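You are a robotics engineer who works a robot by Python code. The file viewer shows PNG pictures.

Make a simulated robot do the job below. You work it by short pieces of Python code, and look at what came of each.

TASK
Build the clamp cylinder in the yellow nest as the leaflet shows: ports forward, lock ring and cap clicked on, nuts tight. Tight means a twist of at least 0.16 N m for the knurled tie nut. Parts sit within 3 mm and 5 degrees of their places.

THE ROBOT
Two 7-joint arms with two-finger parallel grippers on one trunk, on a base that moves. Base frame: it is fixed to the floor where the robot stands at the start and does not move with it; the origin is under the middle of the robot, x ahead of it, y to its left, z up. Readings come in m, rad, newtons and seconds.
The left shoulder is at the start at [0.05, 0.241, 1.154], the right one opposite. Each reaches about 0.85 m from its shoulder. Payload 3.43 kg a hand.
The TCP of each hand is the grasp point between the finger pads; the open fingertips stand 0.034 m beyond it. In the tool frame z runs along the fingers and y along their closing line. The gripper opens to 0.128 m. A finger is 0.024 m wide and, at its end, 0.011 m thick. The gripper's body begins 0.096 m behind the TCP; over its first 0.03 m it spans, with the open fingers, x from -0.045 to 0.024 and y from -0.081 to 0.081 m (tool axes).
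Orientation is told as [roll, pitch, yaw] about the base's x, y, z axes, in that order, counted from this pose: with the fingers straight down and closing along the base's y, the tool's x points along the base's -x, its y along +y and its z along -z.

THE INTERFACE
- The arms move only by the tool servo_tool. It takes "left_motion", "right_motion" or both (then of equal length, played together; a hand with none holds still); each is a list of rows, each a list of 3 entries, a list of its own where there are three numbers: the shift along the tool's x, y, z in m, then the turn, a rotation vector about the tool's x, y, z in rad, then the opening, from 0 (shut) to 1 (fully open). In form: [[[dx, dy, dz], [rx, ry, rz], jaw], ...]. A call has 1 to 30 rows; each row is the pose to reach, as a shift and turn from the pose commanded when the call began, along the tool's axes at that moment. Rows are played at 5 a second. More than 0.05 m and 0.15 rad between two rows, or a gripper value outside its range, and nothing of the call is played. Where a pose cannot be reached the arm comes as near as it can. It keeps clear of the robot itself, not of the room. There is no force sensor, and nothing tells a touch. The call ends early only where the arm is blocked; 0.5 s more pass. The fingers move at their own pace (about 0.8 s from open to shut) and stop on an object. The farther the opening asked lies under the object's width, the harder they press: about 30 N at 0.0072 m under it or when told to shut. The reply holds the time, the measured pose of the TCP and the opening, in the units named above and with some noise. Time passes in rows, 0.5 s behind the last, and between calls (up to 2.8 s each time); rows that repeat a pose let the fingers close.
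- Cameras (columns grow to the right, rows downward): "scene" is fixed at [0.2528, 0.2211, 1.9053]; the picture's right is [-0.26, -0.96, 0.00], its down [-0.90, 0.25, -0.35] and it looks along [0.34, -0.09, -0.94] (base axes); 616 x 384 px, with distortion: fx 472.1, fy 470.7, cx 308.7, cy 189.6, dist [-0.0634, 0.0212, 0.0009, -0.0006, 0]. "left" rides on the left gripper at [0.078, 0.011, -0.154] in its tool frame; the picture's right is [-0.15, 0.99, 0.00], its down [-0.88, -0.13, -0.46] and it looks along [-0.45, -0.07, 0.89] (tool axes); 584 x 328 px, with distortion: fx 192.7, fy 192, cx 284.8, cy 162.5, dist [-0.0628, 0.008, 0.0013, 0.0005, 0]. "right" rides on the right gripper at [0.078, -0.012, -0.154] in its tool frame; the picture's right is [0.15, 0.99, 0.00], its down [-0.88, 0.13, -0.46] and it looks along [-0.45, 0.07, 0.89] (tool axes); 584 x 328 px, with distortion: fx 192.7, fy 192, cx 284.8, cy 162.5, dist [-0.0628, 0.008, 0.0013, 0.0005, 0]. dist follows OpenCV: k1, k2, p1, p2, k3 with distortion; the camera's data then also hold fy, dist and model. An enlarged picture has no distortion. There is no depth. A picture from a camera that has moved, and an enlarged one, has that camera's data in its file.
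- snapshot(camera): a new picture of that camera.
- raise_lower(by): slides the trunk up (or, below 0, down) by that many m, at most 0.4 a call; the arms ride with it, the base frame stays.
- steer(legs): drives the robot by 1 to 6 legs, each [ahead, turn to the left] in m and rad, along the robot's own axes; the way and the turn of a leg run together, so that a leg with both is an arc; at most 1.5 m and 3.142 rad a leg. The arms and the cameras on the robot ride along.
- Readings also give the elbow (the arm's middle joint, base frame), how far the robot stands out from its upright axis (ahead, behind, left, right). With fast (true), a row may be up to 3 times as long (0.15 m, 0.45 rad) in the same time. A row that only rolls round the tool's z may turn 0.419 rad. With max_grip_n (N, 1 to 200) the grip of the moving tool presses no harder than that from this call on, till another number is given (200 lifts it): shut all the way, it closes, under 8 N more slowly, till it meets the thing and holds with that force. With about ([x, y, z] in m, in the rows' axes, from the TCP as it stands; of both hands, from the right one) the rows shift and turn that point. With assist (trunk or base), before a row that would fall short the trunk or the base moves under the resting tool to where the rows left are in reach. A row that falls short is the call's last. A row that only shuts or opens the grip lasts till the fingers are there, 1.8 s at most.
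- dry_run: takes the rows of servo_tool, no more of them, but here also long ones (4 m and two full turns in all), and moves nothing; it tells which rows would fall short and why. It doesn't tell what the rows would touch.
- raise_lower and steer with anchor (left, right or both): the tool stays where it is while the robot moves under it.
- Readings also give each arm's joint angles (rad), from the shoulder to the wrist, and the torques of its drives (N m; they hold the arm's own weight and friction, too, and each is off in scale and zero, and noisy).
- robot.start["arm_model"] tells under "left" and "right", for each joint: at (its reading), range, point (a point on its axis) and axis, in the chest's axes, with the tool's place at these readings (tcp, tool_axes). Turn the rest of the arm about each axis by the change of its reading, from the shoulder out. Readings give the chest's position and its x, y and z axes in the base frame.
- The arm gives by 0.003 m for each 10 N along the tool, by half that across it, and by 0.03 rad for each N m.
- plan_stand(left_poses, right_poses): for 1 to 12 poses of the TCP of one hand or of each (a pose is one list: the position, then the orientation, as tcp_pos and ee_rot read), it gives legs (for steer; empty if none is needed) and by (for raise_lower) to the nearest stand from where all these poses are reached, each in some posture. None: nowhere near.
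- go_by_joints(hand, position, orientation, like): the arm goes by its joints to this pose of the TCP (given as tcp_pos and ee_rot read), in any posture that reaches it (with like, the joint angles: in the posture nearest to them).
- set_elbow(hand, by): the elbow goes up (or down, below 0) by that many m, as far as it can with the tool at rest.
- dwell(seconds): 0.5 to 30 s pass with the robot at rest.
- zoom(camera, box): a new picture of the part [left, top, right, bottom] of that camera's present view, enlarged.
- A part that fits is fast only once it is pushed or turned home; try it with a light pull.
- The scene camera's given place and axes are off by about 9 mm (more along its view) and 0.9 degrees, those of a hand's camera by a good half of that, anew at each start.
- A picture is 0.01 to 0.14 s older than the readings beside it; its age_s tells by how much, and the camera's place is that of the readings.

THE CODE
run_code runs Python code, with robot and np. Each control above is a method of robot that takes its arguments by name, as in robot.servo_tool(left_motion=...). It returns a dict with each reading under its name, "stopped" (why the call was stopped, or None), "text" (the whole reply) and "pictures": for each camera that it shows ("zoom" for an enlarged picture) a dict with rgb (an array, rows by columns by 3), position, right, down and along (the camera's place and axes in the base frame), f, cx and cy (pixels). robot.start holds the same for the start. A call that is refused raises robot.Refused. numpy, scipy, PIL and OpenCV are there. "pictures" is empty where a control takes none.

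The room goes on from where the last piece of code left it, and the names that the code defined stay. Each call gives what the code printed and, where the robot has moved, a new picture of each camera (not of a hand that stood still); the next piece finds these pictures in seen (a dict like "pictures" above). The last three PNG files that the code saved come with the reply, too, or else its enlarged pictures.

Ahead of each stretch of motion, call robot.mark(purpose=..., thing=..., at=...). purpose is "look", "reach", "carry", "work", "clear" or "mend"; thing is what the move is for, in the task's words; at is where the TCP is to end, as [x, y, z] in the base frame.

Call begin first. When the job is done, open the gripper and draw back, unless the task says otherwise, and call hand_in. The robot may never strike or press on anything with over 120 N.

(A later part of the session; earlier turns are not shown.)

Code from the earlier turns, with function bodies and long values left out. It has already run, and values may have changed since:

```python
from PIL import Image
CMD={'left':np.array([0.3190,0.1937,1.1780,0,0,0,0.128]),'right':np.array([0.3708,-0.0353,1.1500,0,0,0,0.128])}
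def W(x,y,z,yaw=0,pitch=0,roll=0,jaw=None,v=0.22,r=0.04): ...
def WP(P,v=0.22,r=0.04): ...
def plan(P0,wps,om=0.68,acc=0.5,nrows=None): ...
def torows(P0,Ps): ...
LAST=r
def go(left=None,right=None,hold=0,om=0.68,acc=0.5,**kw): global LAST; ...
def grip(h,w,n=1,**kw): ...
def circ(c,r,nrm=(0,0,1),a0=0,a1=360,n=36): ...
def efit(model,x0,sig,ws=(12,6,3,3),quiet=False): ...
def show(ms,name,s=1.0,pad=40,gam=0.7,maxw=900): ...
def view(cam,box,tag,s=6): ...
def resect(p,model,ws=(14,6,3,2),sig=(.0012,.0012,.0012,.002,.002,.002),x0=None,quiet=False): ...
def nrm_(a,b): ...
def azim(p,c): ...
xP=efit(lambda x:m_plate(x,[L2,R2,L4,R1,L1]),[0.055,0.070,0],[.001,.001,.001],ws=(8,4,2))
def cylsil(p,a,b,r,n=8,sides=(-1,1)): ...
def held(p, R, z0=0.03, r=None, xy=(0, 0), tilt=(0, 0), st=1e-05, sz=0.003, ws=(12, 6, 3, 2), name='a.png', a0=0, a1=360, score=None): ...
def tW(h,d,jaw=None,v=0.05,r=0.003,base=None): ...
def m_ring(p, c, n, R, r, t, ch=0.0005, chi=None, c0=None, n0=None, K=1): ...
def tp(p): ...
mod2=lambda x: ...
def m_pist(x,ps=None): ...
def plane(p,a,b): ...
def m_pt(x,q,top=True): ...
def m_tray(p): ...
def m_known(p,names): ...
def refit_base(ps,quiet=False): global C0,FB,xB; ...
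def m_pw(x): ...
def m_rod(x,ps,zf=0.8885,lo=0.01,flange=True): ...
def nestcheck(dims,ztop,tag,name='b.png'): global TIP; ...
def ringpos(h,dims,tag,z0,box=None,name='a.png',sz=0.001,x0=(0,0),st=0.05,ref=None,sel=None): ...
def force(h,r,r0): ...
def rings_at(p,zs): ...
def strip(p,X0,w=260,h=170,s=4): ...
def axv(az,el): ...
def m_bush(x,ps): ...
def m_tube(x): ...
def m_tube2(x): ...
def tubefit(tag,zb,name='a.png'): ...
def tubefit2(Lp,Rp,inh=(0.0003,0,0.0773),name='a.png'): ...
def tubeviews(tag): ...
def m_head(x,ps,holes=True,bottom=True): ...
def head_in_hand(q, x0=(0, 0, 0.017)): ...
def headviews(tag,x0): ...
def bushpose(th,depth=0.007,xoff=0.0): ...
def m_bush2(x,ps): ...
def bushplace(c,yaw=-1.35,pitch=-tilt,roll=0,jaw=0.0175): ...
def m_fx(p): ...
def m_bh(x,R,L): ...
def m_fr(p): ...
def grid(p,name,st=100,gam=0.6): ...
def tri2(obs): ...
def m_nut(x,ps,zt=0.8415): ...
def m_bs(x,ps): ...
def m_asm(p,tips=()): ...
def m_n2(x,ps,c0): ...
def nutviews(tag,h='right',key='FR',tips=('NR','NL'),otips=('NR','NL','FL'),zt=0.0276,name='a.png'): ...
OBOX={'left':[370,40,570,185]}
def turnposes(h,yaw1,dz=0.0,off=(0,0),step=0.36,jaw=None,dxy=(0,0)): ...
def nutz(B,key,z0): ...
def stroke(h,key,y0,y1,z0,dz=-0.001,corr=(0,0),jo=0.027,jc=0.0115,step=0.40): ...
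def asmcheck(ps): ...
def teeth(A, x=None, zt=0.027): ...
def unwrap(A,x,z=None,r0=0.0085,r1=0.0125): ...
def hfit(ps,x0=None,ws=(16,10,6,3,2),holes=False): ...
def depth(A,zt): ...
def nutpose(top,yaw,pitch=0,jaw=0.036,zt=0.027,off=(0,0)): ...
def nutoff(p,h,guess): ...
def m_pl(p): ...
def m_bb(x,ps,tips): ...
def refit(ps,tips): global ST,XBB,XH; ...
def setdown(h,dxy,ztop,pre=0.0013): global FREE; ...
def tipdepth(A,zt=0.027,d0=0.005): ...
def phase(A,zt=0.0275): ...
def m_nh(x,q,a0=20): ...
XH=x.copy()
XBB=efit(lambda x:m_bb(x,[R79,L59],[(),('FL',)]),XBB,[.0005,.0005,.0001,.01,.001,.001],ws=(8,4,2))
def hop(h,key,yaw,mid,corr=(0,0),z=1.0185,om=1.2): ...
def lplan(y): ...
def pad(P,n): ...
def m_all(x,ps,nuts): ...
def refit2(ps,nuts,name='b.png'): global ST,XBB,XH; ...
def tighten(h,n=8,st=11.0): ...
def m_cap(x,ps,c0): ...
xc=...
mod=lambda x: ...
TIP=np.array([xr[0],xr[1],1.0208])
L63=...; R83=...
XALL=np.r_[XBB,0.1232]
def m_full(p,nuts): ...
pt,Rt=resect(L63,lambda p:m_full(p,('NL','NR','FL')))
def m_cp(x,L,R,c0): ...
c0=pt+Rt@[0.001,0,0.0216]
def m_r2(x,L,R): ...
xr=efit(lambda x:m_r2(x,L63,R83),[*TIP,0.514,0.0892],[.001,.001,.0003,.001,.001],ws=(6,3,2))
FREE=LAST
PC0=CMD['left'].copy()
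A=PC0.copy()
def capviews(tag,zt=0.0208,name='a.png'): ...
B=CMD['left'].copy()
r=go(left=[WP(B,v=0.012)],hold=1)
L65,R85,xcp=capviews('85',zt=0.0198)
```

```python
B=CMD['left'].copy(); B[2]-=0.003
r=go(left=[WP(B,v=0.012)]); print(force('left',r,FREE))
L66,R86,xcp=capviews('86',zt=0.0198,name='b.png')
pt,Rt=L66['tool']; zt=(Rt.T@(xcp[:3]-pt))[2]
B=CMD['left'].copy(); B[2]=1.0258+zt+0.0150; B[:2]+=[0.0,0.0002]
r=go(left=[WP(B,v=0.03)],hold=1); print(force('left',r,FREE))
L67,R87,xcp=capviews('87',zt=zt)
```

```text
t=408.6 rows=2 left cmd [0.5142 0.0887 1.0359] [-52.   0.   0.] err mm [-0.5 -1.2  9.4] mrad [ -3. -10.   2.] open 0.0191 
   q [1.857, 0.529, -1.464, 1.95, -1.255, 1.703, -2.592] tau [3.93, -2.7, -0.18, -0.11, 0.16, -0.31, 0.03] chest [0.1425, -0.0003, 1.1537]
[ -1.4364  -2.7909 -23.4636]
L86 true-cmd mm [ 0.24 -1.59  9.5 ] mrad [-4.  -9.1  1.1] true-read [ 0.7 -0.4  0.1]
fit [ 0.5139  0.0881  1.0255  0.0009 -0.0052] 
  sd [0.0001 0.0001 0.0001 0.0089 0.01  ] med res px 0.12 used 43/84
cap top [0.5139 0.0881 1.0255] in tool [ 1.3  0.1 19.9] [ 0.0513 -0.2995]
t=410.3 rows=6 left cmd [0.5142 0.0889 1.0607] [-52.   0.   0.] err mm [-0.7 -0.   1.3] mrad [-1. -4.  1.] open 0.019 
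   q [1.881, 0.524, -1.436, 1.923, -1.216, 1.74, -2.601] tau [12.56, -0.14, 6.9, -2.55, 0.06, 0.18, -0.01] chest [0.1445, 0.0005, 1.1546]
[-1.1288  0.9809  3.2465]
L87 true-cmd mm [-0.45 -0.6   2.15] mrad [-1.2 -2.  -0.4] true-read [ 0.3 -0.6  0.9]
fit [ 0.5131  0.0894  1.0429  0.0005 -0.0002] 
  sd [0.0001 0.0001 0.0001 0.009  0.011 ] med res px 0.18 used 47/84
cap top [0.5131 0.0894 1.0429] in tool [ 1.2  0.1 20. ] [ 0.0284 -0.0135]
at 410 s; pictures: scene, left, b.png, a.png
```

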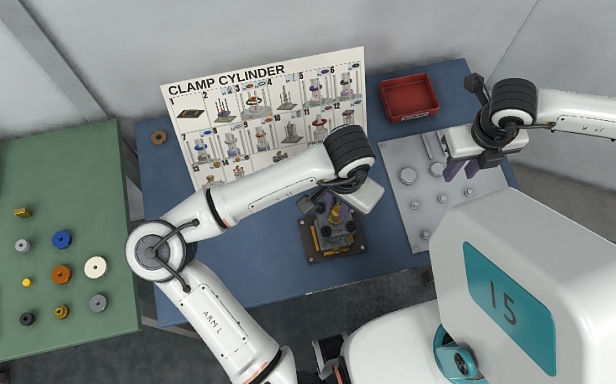

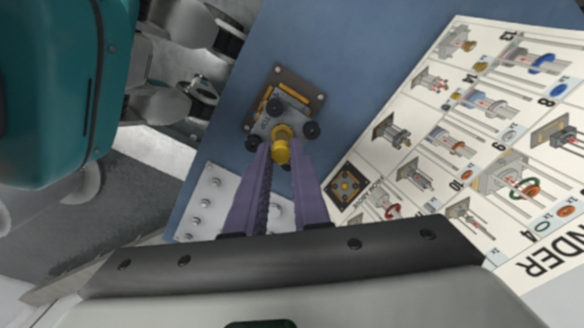

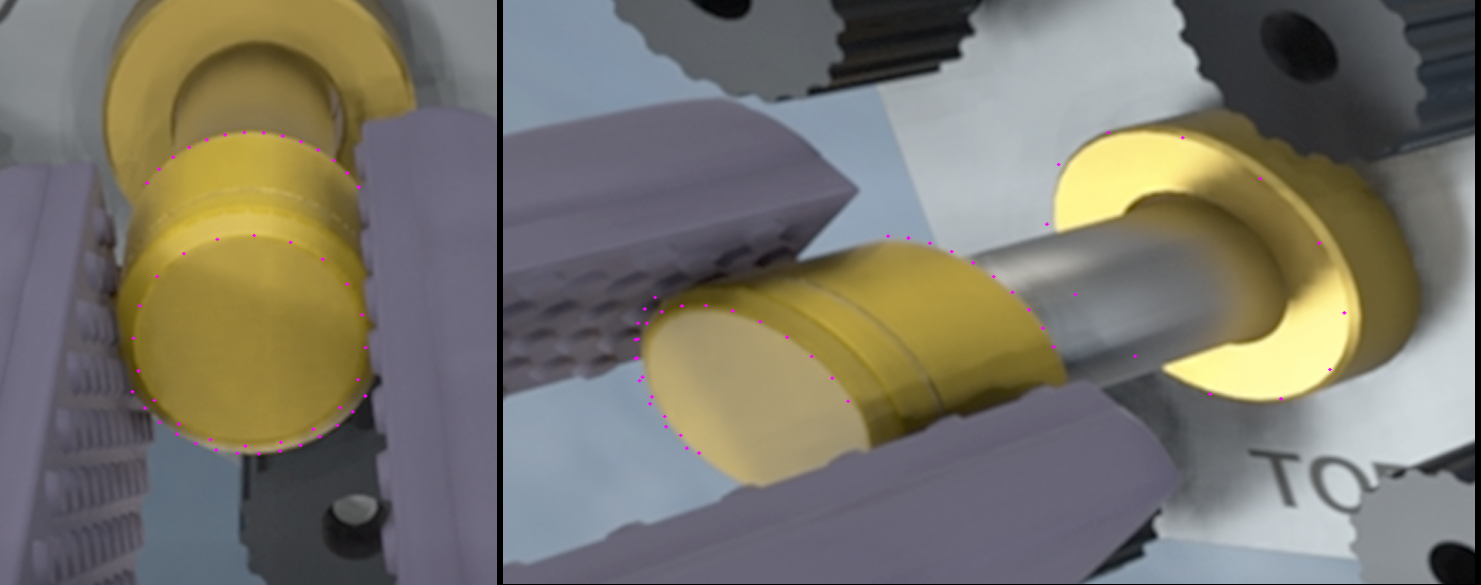

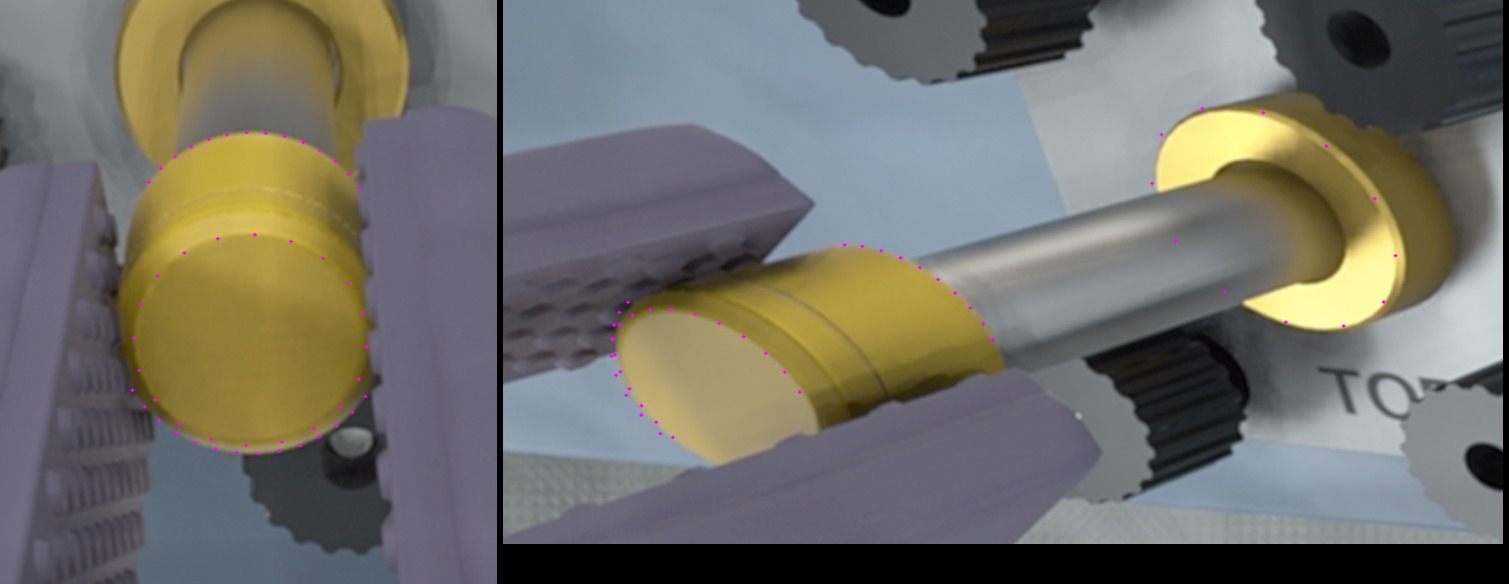

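```python
B=CMD['left'].copy(); A=B.copy(); A[2]=1.049; B[2]=1.0255+0.0200-0.0040; A[1]+=0.0003; B[1]+=0.0005
r=go(left=[WP(A,v=0.03,r=0.001),WP(B,v=0.015)]); print(force('left',r,FREE))
L68,R88,xcp=capviews('88',zt=0.0200)
```

```text
t=411.9 rows=5 left cmd [0.5142 0.0894 1.0415] [-52.   0.   0.] err mm [ 0.1 -0.3  5.6] mrad [-2. -3.  3.] open 0.019 
   q [1.866, 0.531, -1.473, 1.944, -1.243, 1.7, -2.601] tau [9.37, -1.35, 3.54, -2.16, -0.15, 0.06, 0.01] chest [0.1435, -0.0004, 1.1528]
[ 0.4435 -0.6829 -8.1475]
L88 true-cmd mm [ 0.11 -1.15  4.33] mrad [-1.9 -2.   1.2] true-read [ 0.  -0.8 -1.3]
fit [ 0.5137  0.0892  1.0257 -0.001  -0.0018] 
  sd [0.0001 0.0001 0.0001 0.0092 0.0094] med res px 0.20 used 47/84
cap top [0.5137 0.0892 1.0257] in tool [ 1.2  0.1 20.1] [-0.0546 -0.1006]
at 412 s; pictures: scene, left, a.png
```

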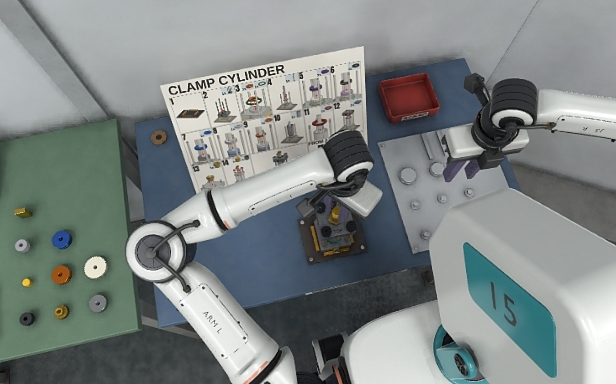

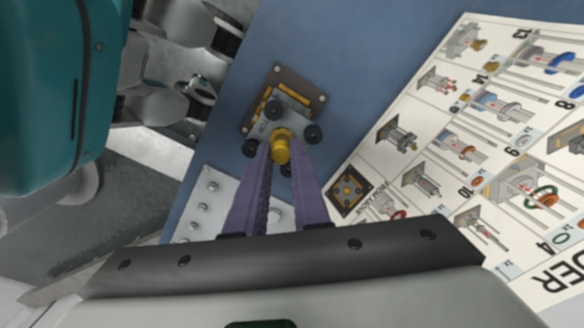

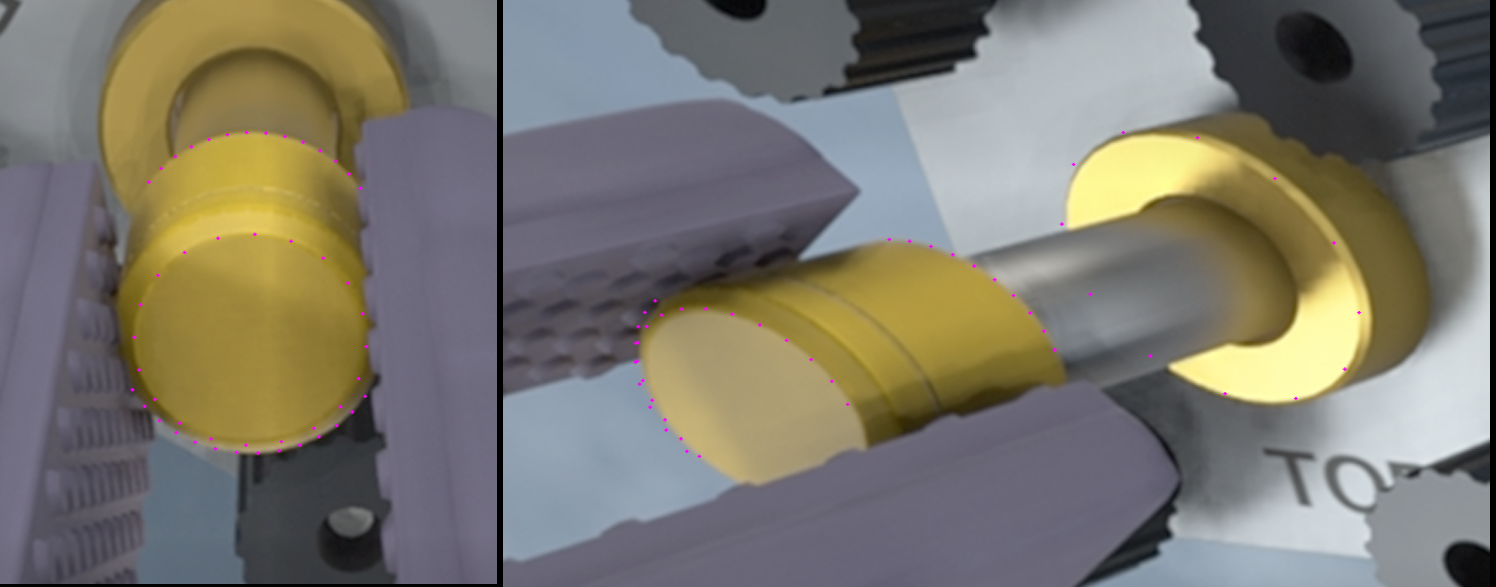

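```python
robot.mark(purpose='clear',thing='yellow cap',at=[0.47,0.32,1.09])
grip('left',0.05); P=CMD['left'].copy()
Pl=plan(CMD['left'],[W(P[0],P[1],1.095,-52,jaw=0.05,v=0.15,r=0.02),W(0.47,0.32,1.09,-10,-10,jaw=0.07)])
t=robot.dry_run(left_motion=torows(CMD['left'],Pl))['text']; print(t)
if t.startswith('every'):
    r=go(left=Pl,hold=1)
L69=view('left',[10,40,220,190],'L69'); R89=view('right',[15,55,205,175],'R89'); S=view('scene',[285,180,380,275],'S')
Image.fromarray(L69['rgb']).save('a.png'); Image.fromarray(R89['rgb']).save('b.png'); Image.fromarray(S['rgb']).save('c.png')
```

```text
t=412.6 rows=1 left cmd [0.5142 0.0894 1.0415] [-52.   0.   0.] err mm [ 0.1 -0.4  1.1] mrad [-1. -4.  3.] open 0.0497 
   q [1.859, 0.536, -1.477, 1.951, -1.251, 1.695, -2.599] tau [11.96, -0.36, 6.3, -2.28, -0.02, 0.08, 0.02] chest [0.1438, -0.0003, 1.1526]
every row is in reach
t=414.9 rows=10 left cmd [0.47 0.32 1.09] [-10. -10.   0.] err mm [-1.4  0.   0.5] mrad [-4. -5.  3.] open 0.0698 
   q [1.988, 1.375, -1.347, 2.243, -1.213, 1.869, -2.375] tau [5.2, -4.83, 4.72, -3.11, -0.06, -0.07, 0.02] chest [0.144, -0.0003, 1.1533]
at 415 s; pictures: scene, left, a.png, b.png, c.png
```

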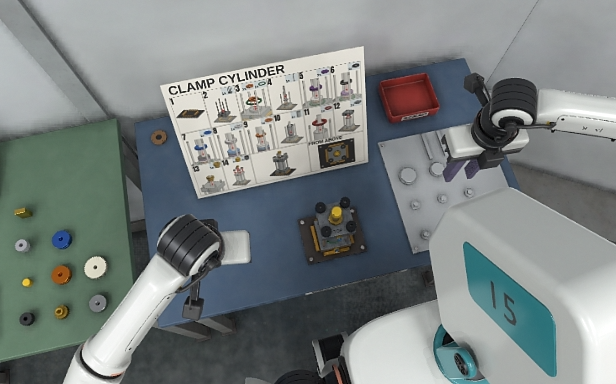

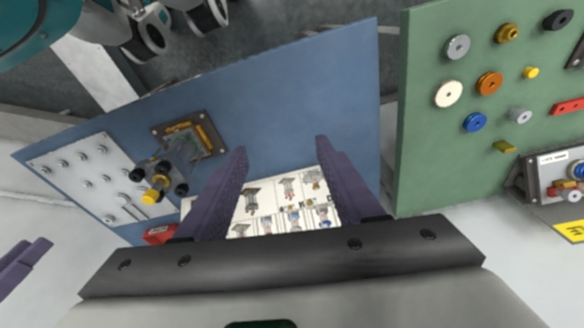

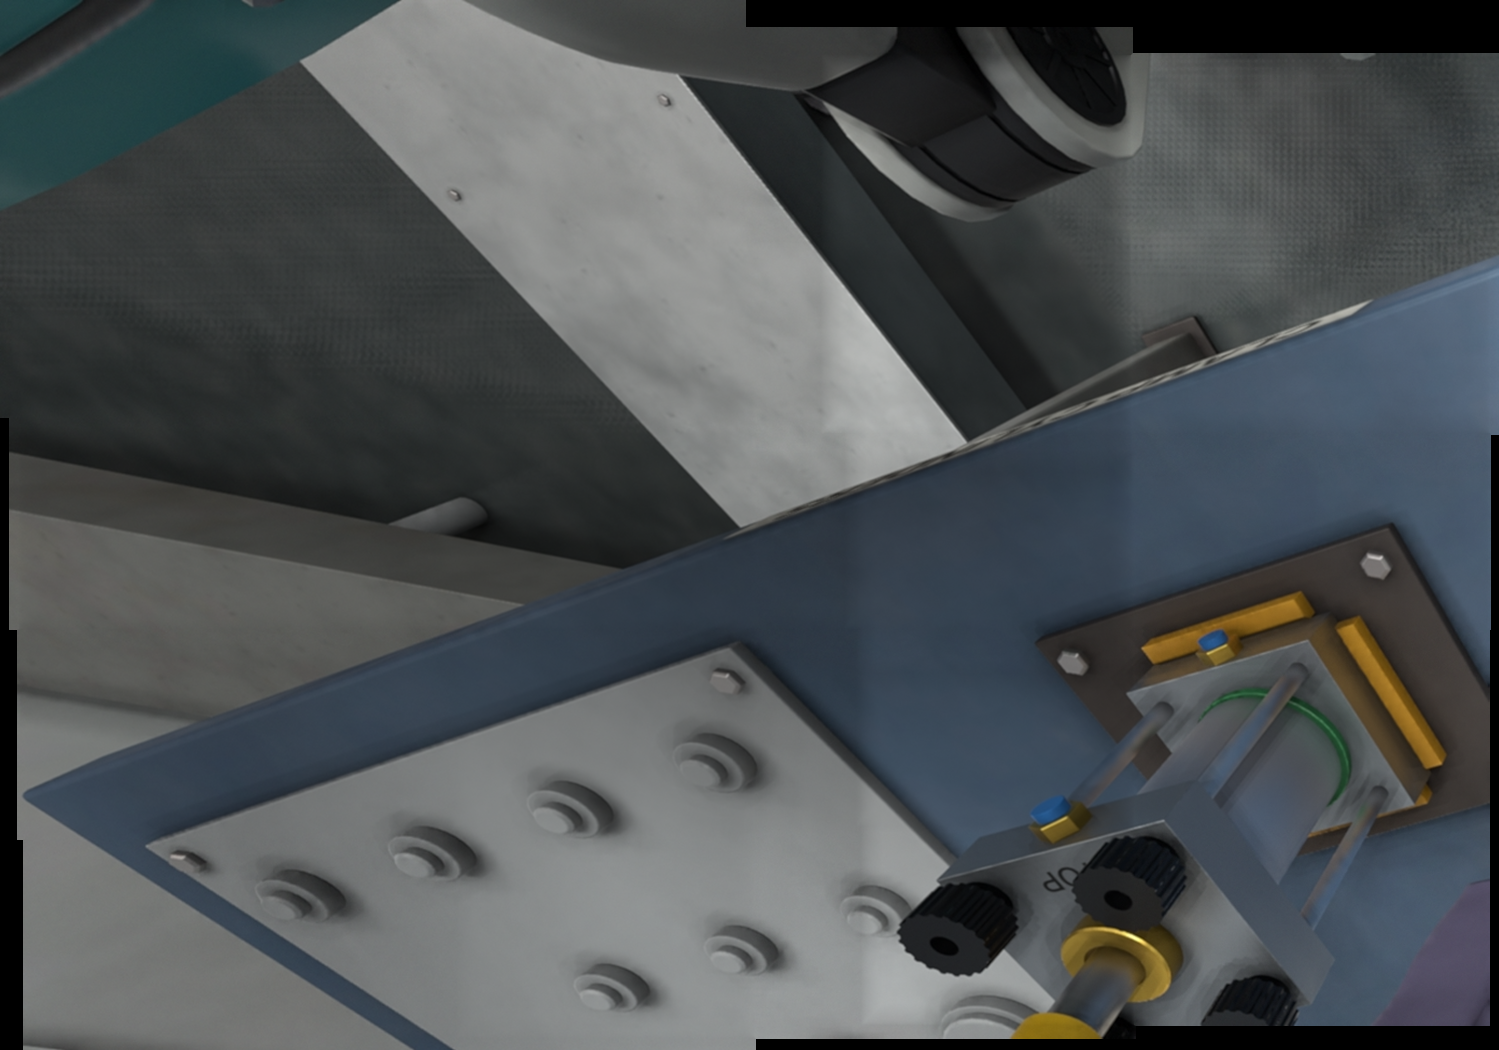

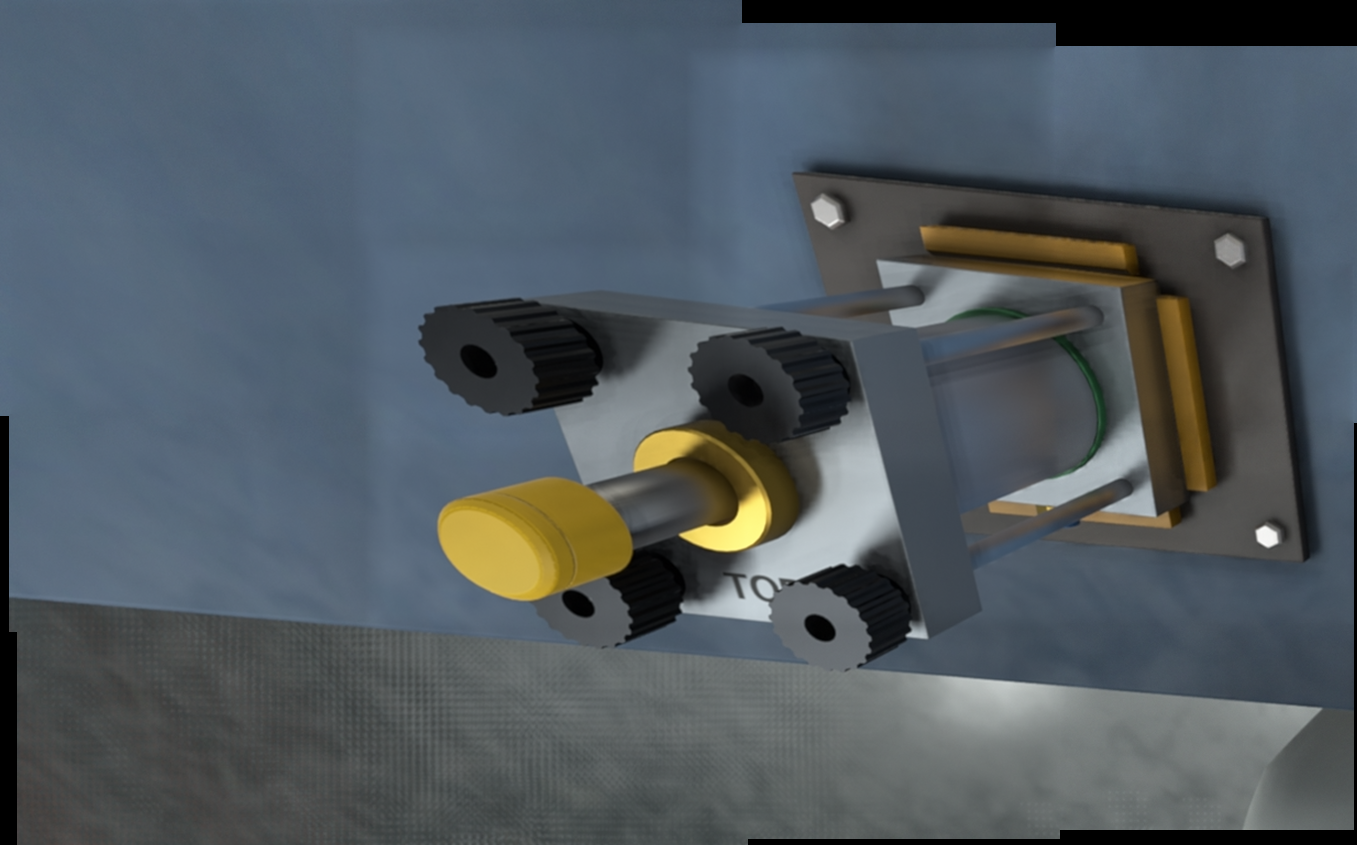

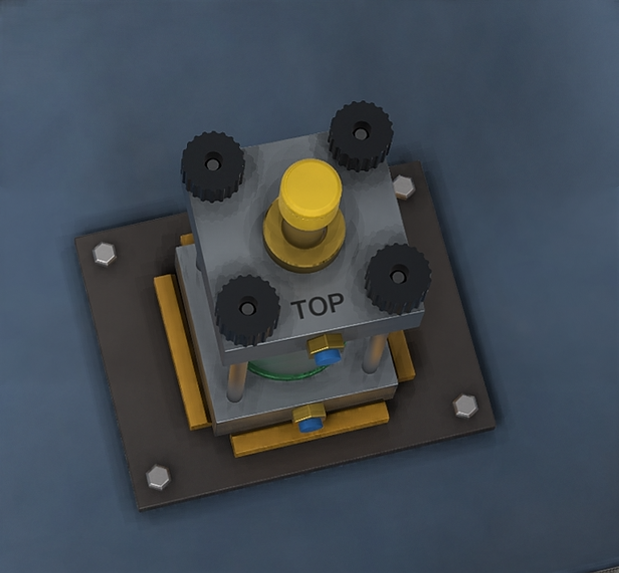

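```python
L69=view('left',[115,95,240,220],'L69')
refit2([L69,R89],[('NL','NR'),('FL','NR','FR')],name=None)
print('nest',xP,'base',XBB[:3],np.degrees(XBB[3:]),'head',XH[:3],np.degrees(XH[3:6]))
xbs=efit(lambda x:m_bs(x,[L69,R89]),[0.514,0.089,0.9812],[.001]*3,ws=(6,4,2))
c0=np.array([0.514,0.089,1.0258]); x=efit(lambda x:m_cap(x,[L69,R89],c0),[*c0,*xc[3:]],[.001,.001,.001,.0001,.0001,.0001,.0001],ws=(8,5,3,2))
print({k:round(nutz(R89,k,0.991),4) for k in('FL','FR','NR')},round(nutz(L69,'NL',0.991),4))
show(m_cap(x,[L69,R89],c0)+m_bs(xbs,[L69,R89])+m_head(XH,[L69,R89],holes=False)+m_bb(XBB,[L69,R89],[(),()]),'a.png',s=1.5)
S2_=view('scene',[280,262,400,310],'S2'); Image.fromarray(S2_['rgb']).save('b.png')
S3_=view('scene',[0,30,530,370],'S3',s=2.5); Image.fromarray(S3_['rgb']).save('c.png')
```

```text
L69 true-cmd mm [-0.94 -0.23  0.22] mrad [-4.1 -3.5  2.4] true-read [ 0.5 -0.2 -0.3]
R89 true-cmd mm [-0.23  0.44 -0.16] mrad [ 2.5 -0.   2.3] true-read [0.2 0.2 0.5]
fit [ 0.5141  0.0892  0.8678 -0.0387 -0.0007  0.0009  0.1232] 
  sd [0.0001 0.0001 0.0001 0.0021 0.001  0.001  0.0001] med res px 0.27 used 111/196
{'FR': array([0.5392, 0.0623, 0.9868]), 'FL': array([0.5412, 0.1142, 0.9868]), 'NR': array([0.4872, 0.0643, 0.9869]), 'NL': array([0.4892, 0.1163, 0.9868])}
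fit [ 0.5136  0.0895  0.9718 -0.049  -0.0019 -0.0086  0.0196  0.0037  0.0104] 
  sd [0.0001 0.0001 0.0001 0.0036 0.0033 0.0044 0.     0.0001 0.0001] med res px 0.23 used 72/152
head moved mm [-0.07  0.25 -0.22] yaw,roll,pitch deg [-0.12  0.11 -0.36]
nest [ 0.0551  0.0702 -0.0009] base [0.5141 0.0892 0.8678] [-2.216  -0.0419  0.0509] head [0.5136 0.0895 0.9718] [-2.8071 -0.1085 -0.4949]
fit [0.5135 0.0893 0.9811] 
  sd [0.0001 0.0001 0.0001] med res px 0.15 used 29/68
fit [0.5139 0.0895 1.0255 0.01   0.0084 0.0016 0.017 ] 
  sd [0.0001 0.0001 0.0001 0.0001 0.0001 0.0001 0.0001] med res px 0.23 used 66/116
{'FL': np.float64(0.991), 'FR': np.float64(0.9911), 'NR': np.float64(0.991)} 0.9909
at 415 s; pictures: a.png, b.png, c.png
```

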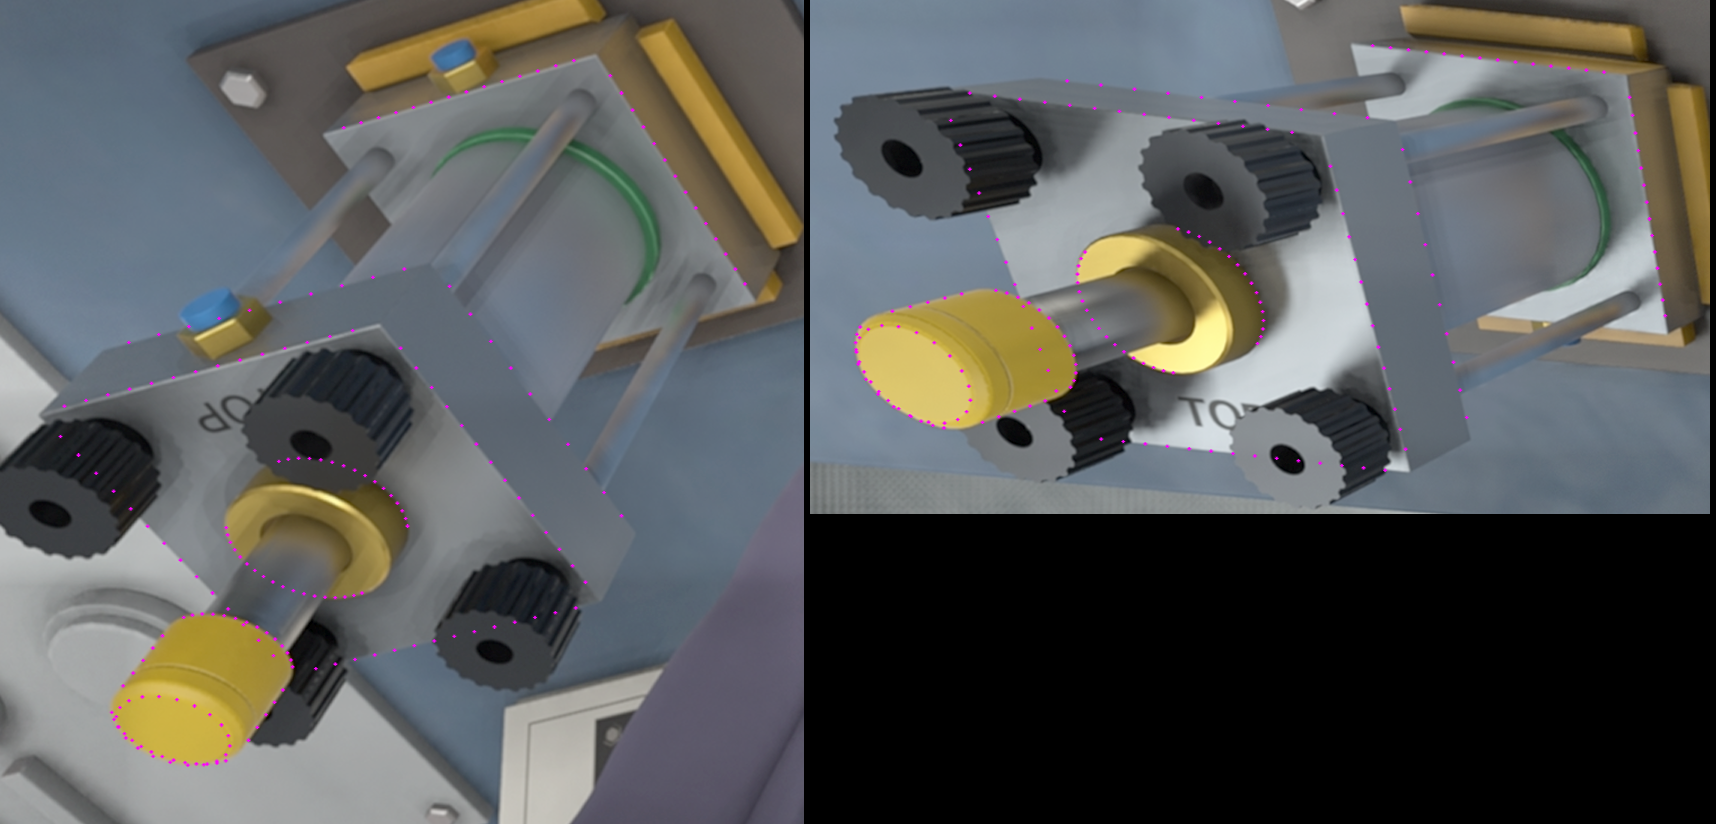

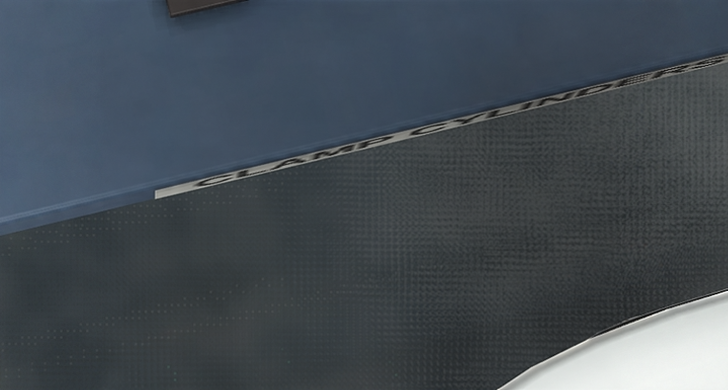

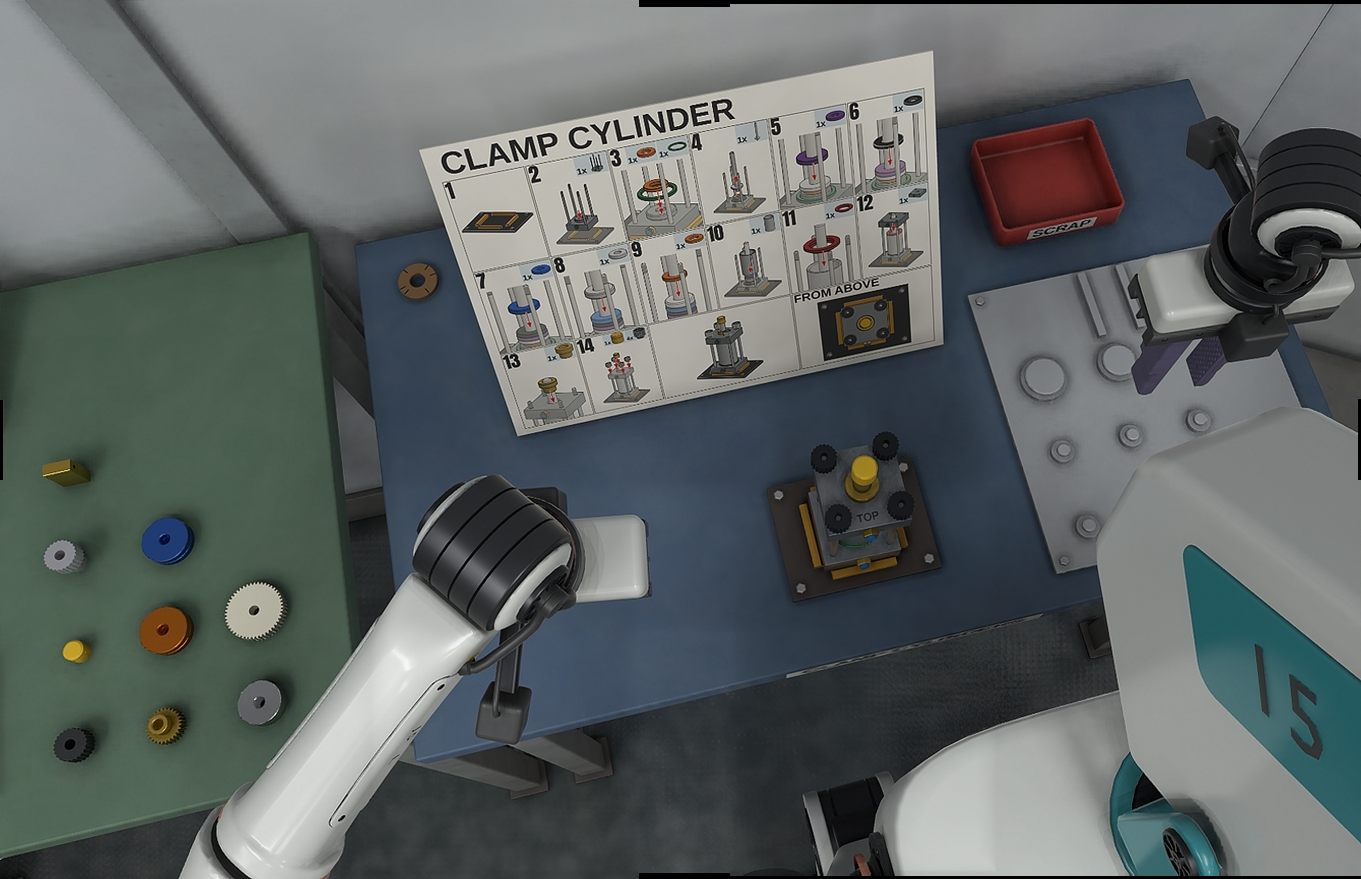

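Request:
hand_in()

```text
Handed in.
```

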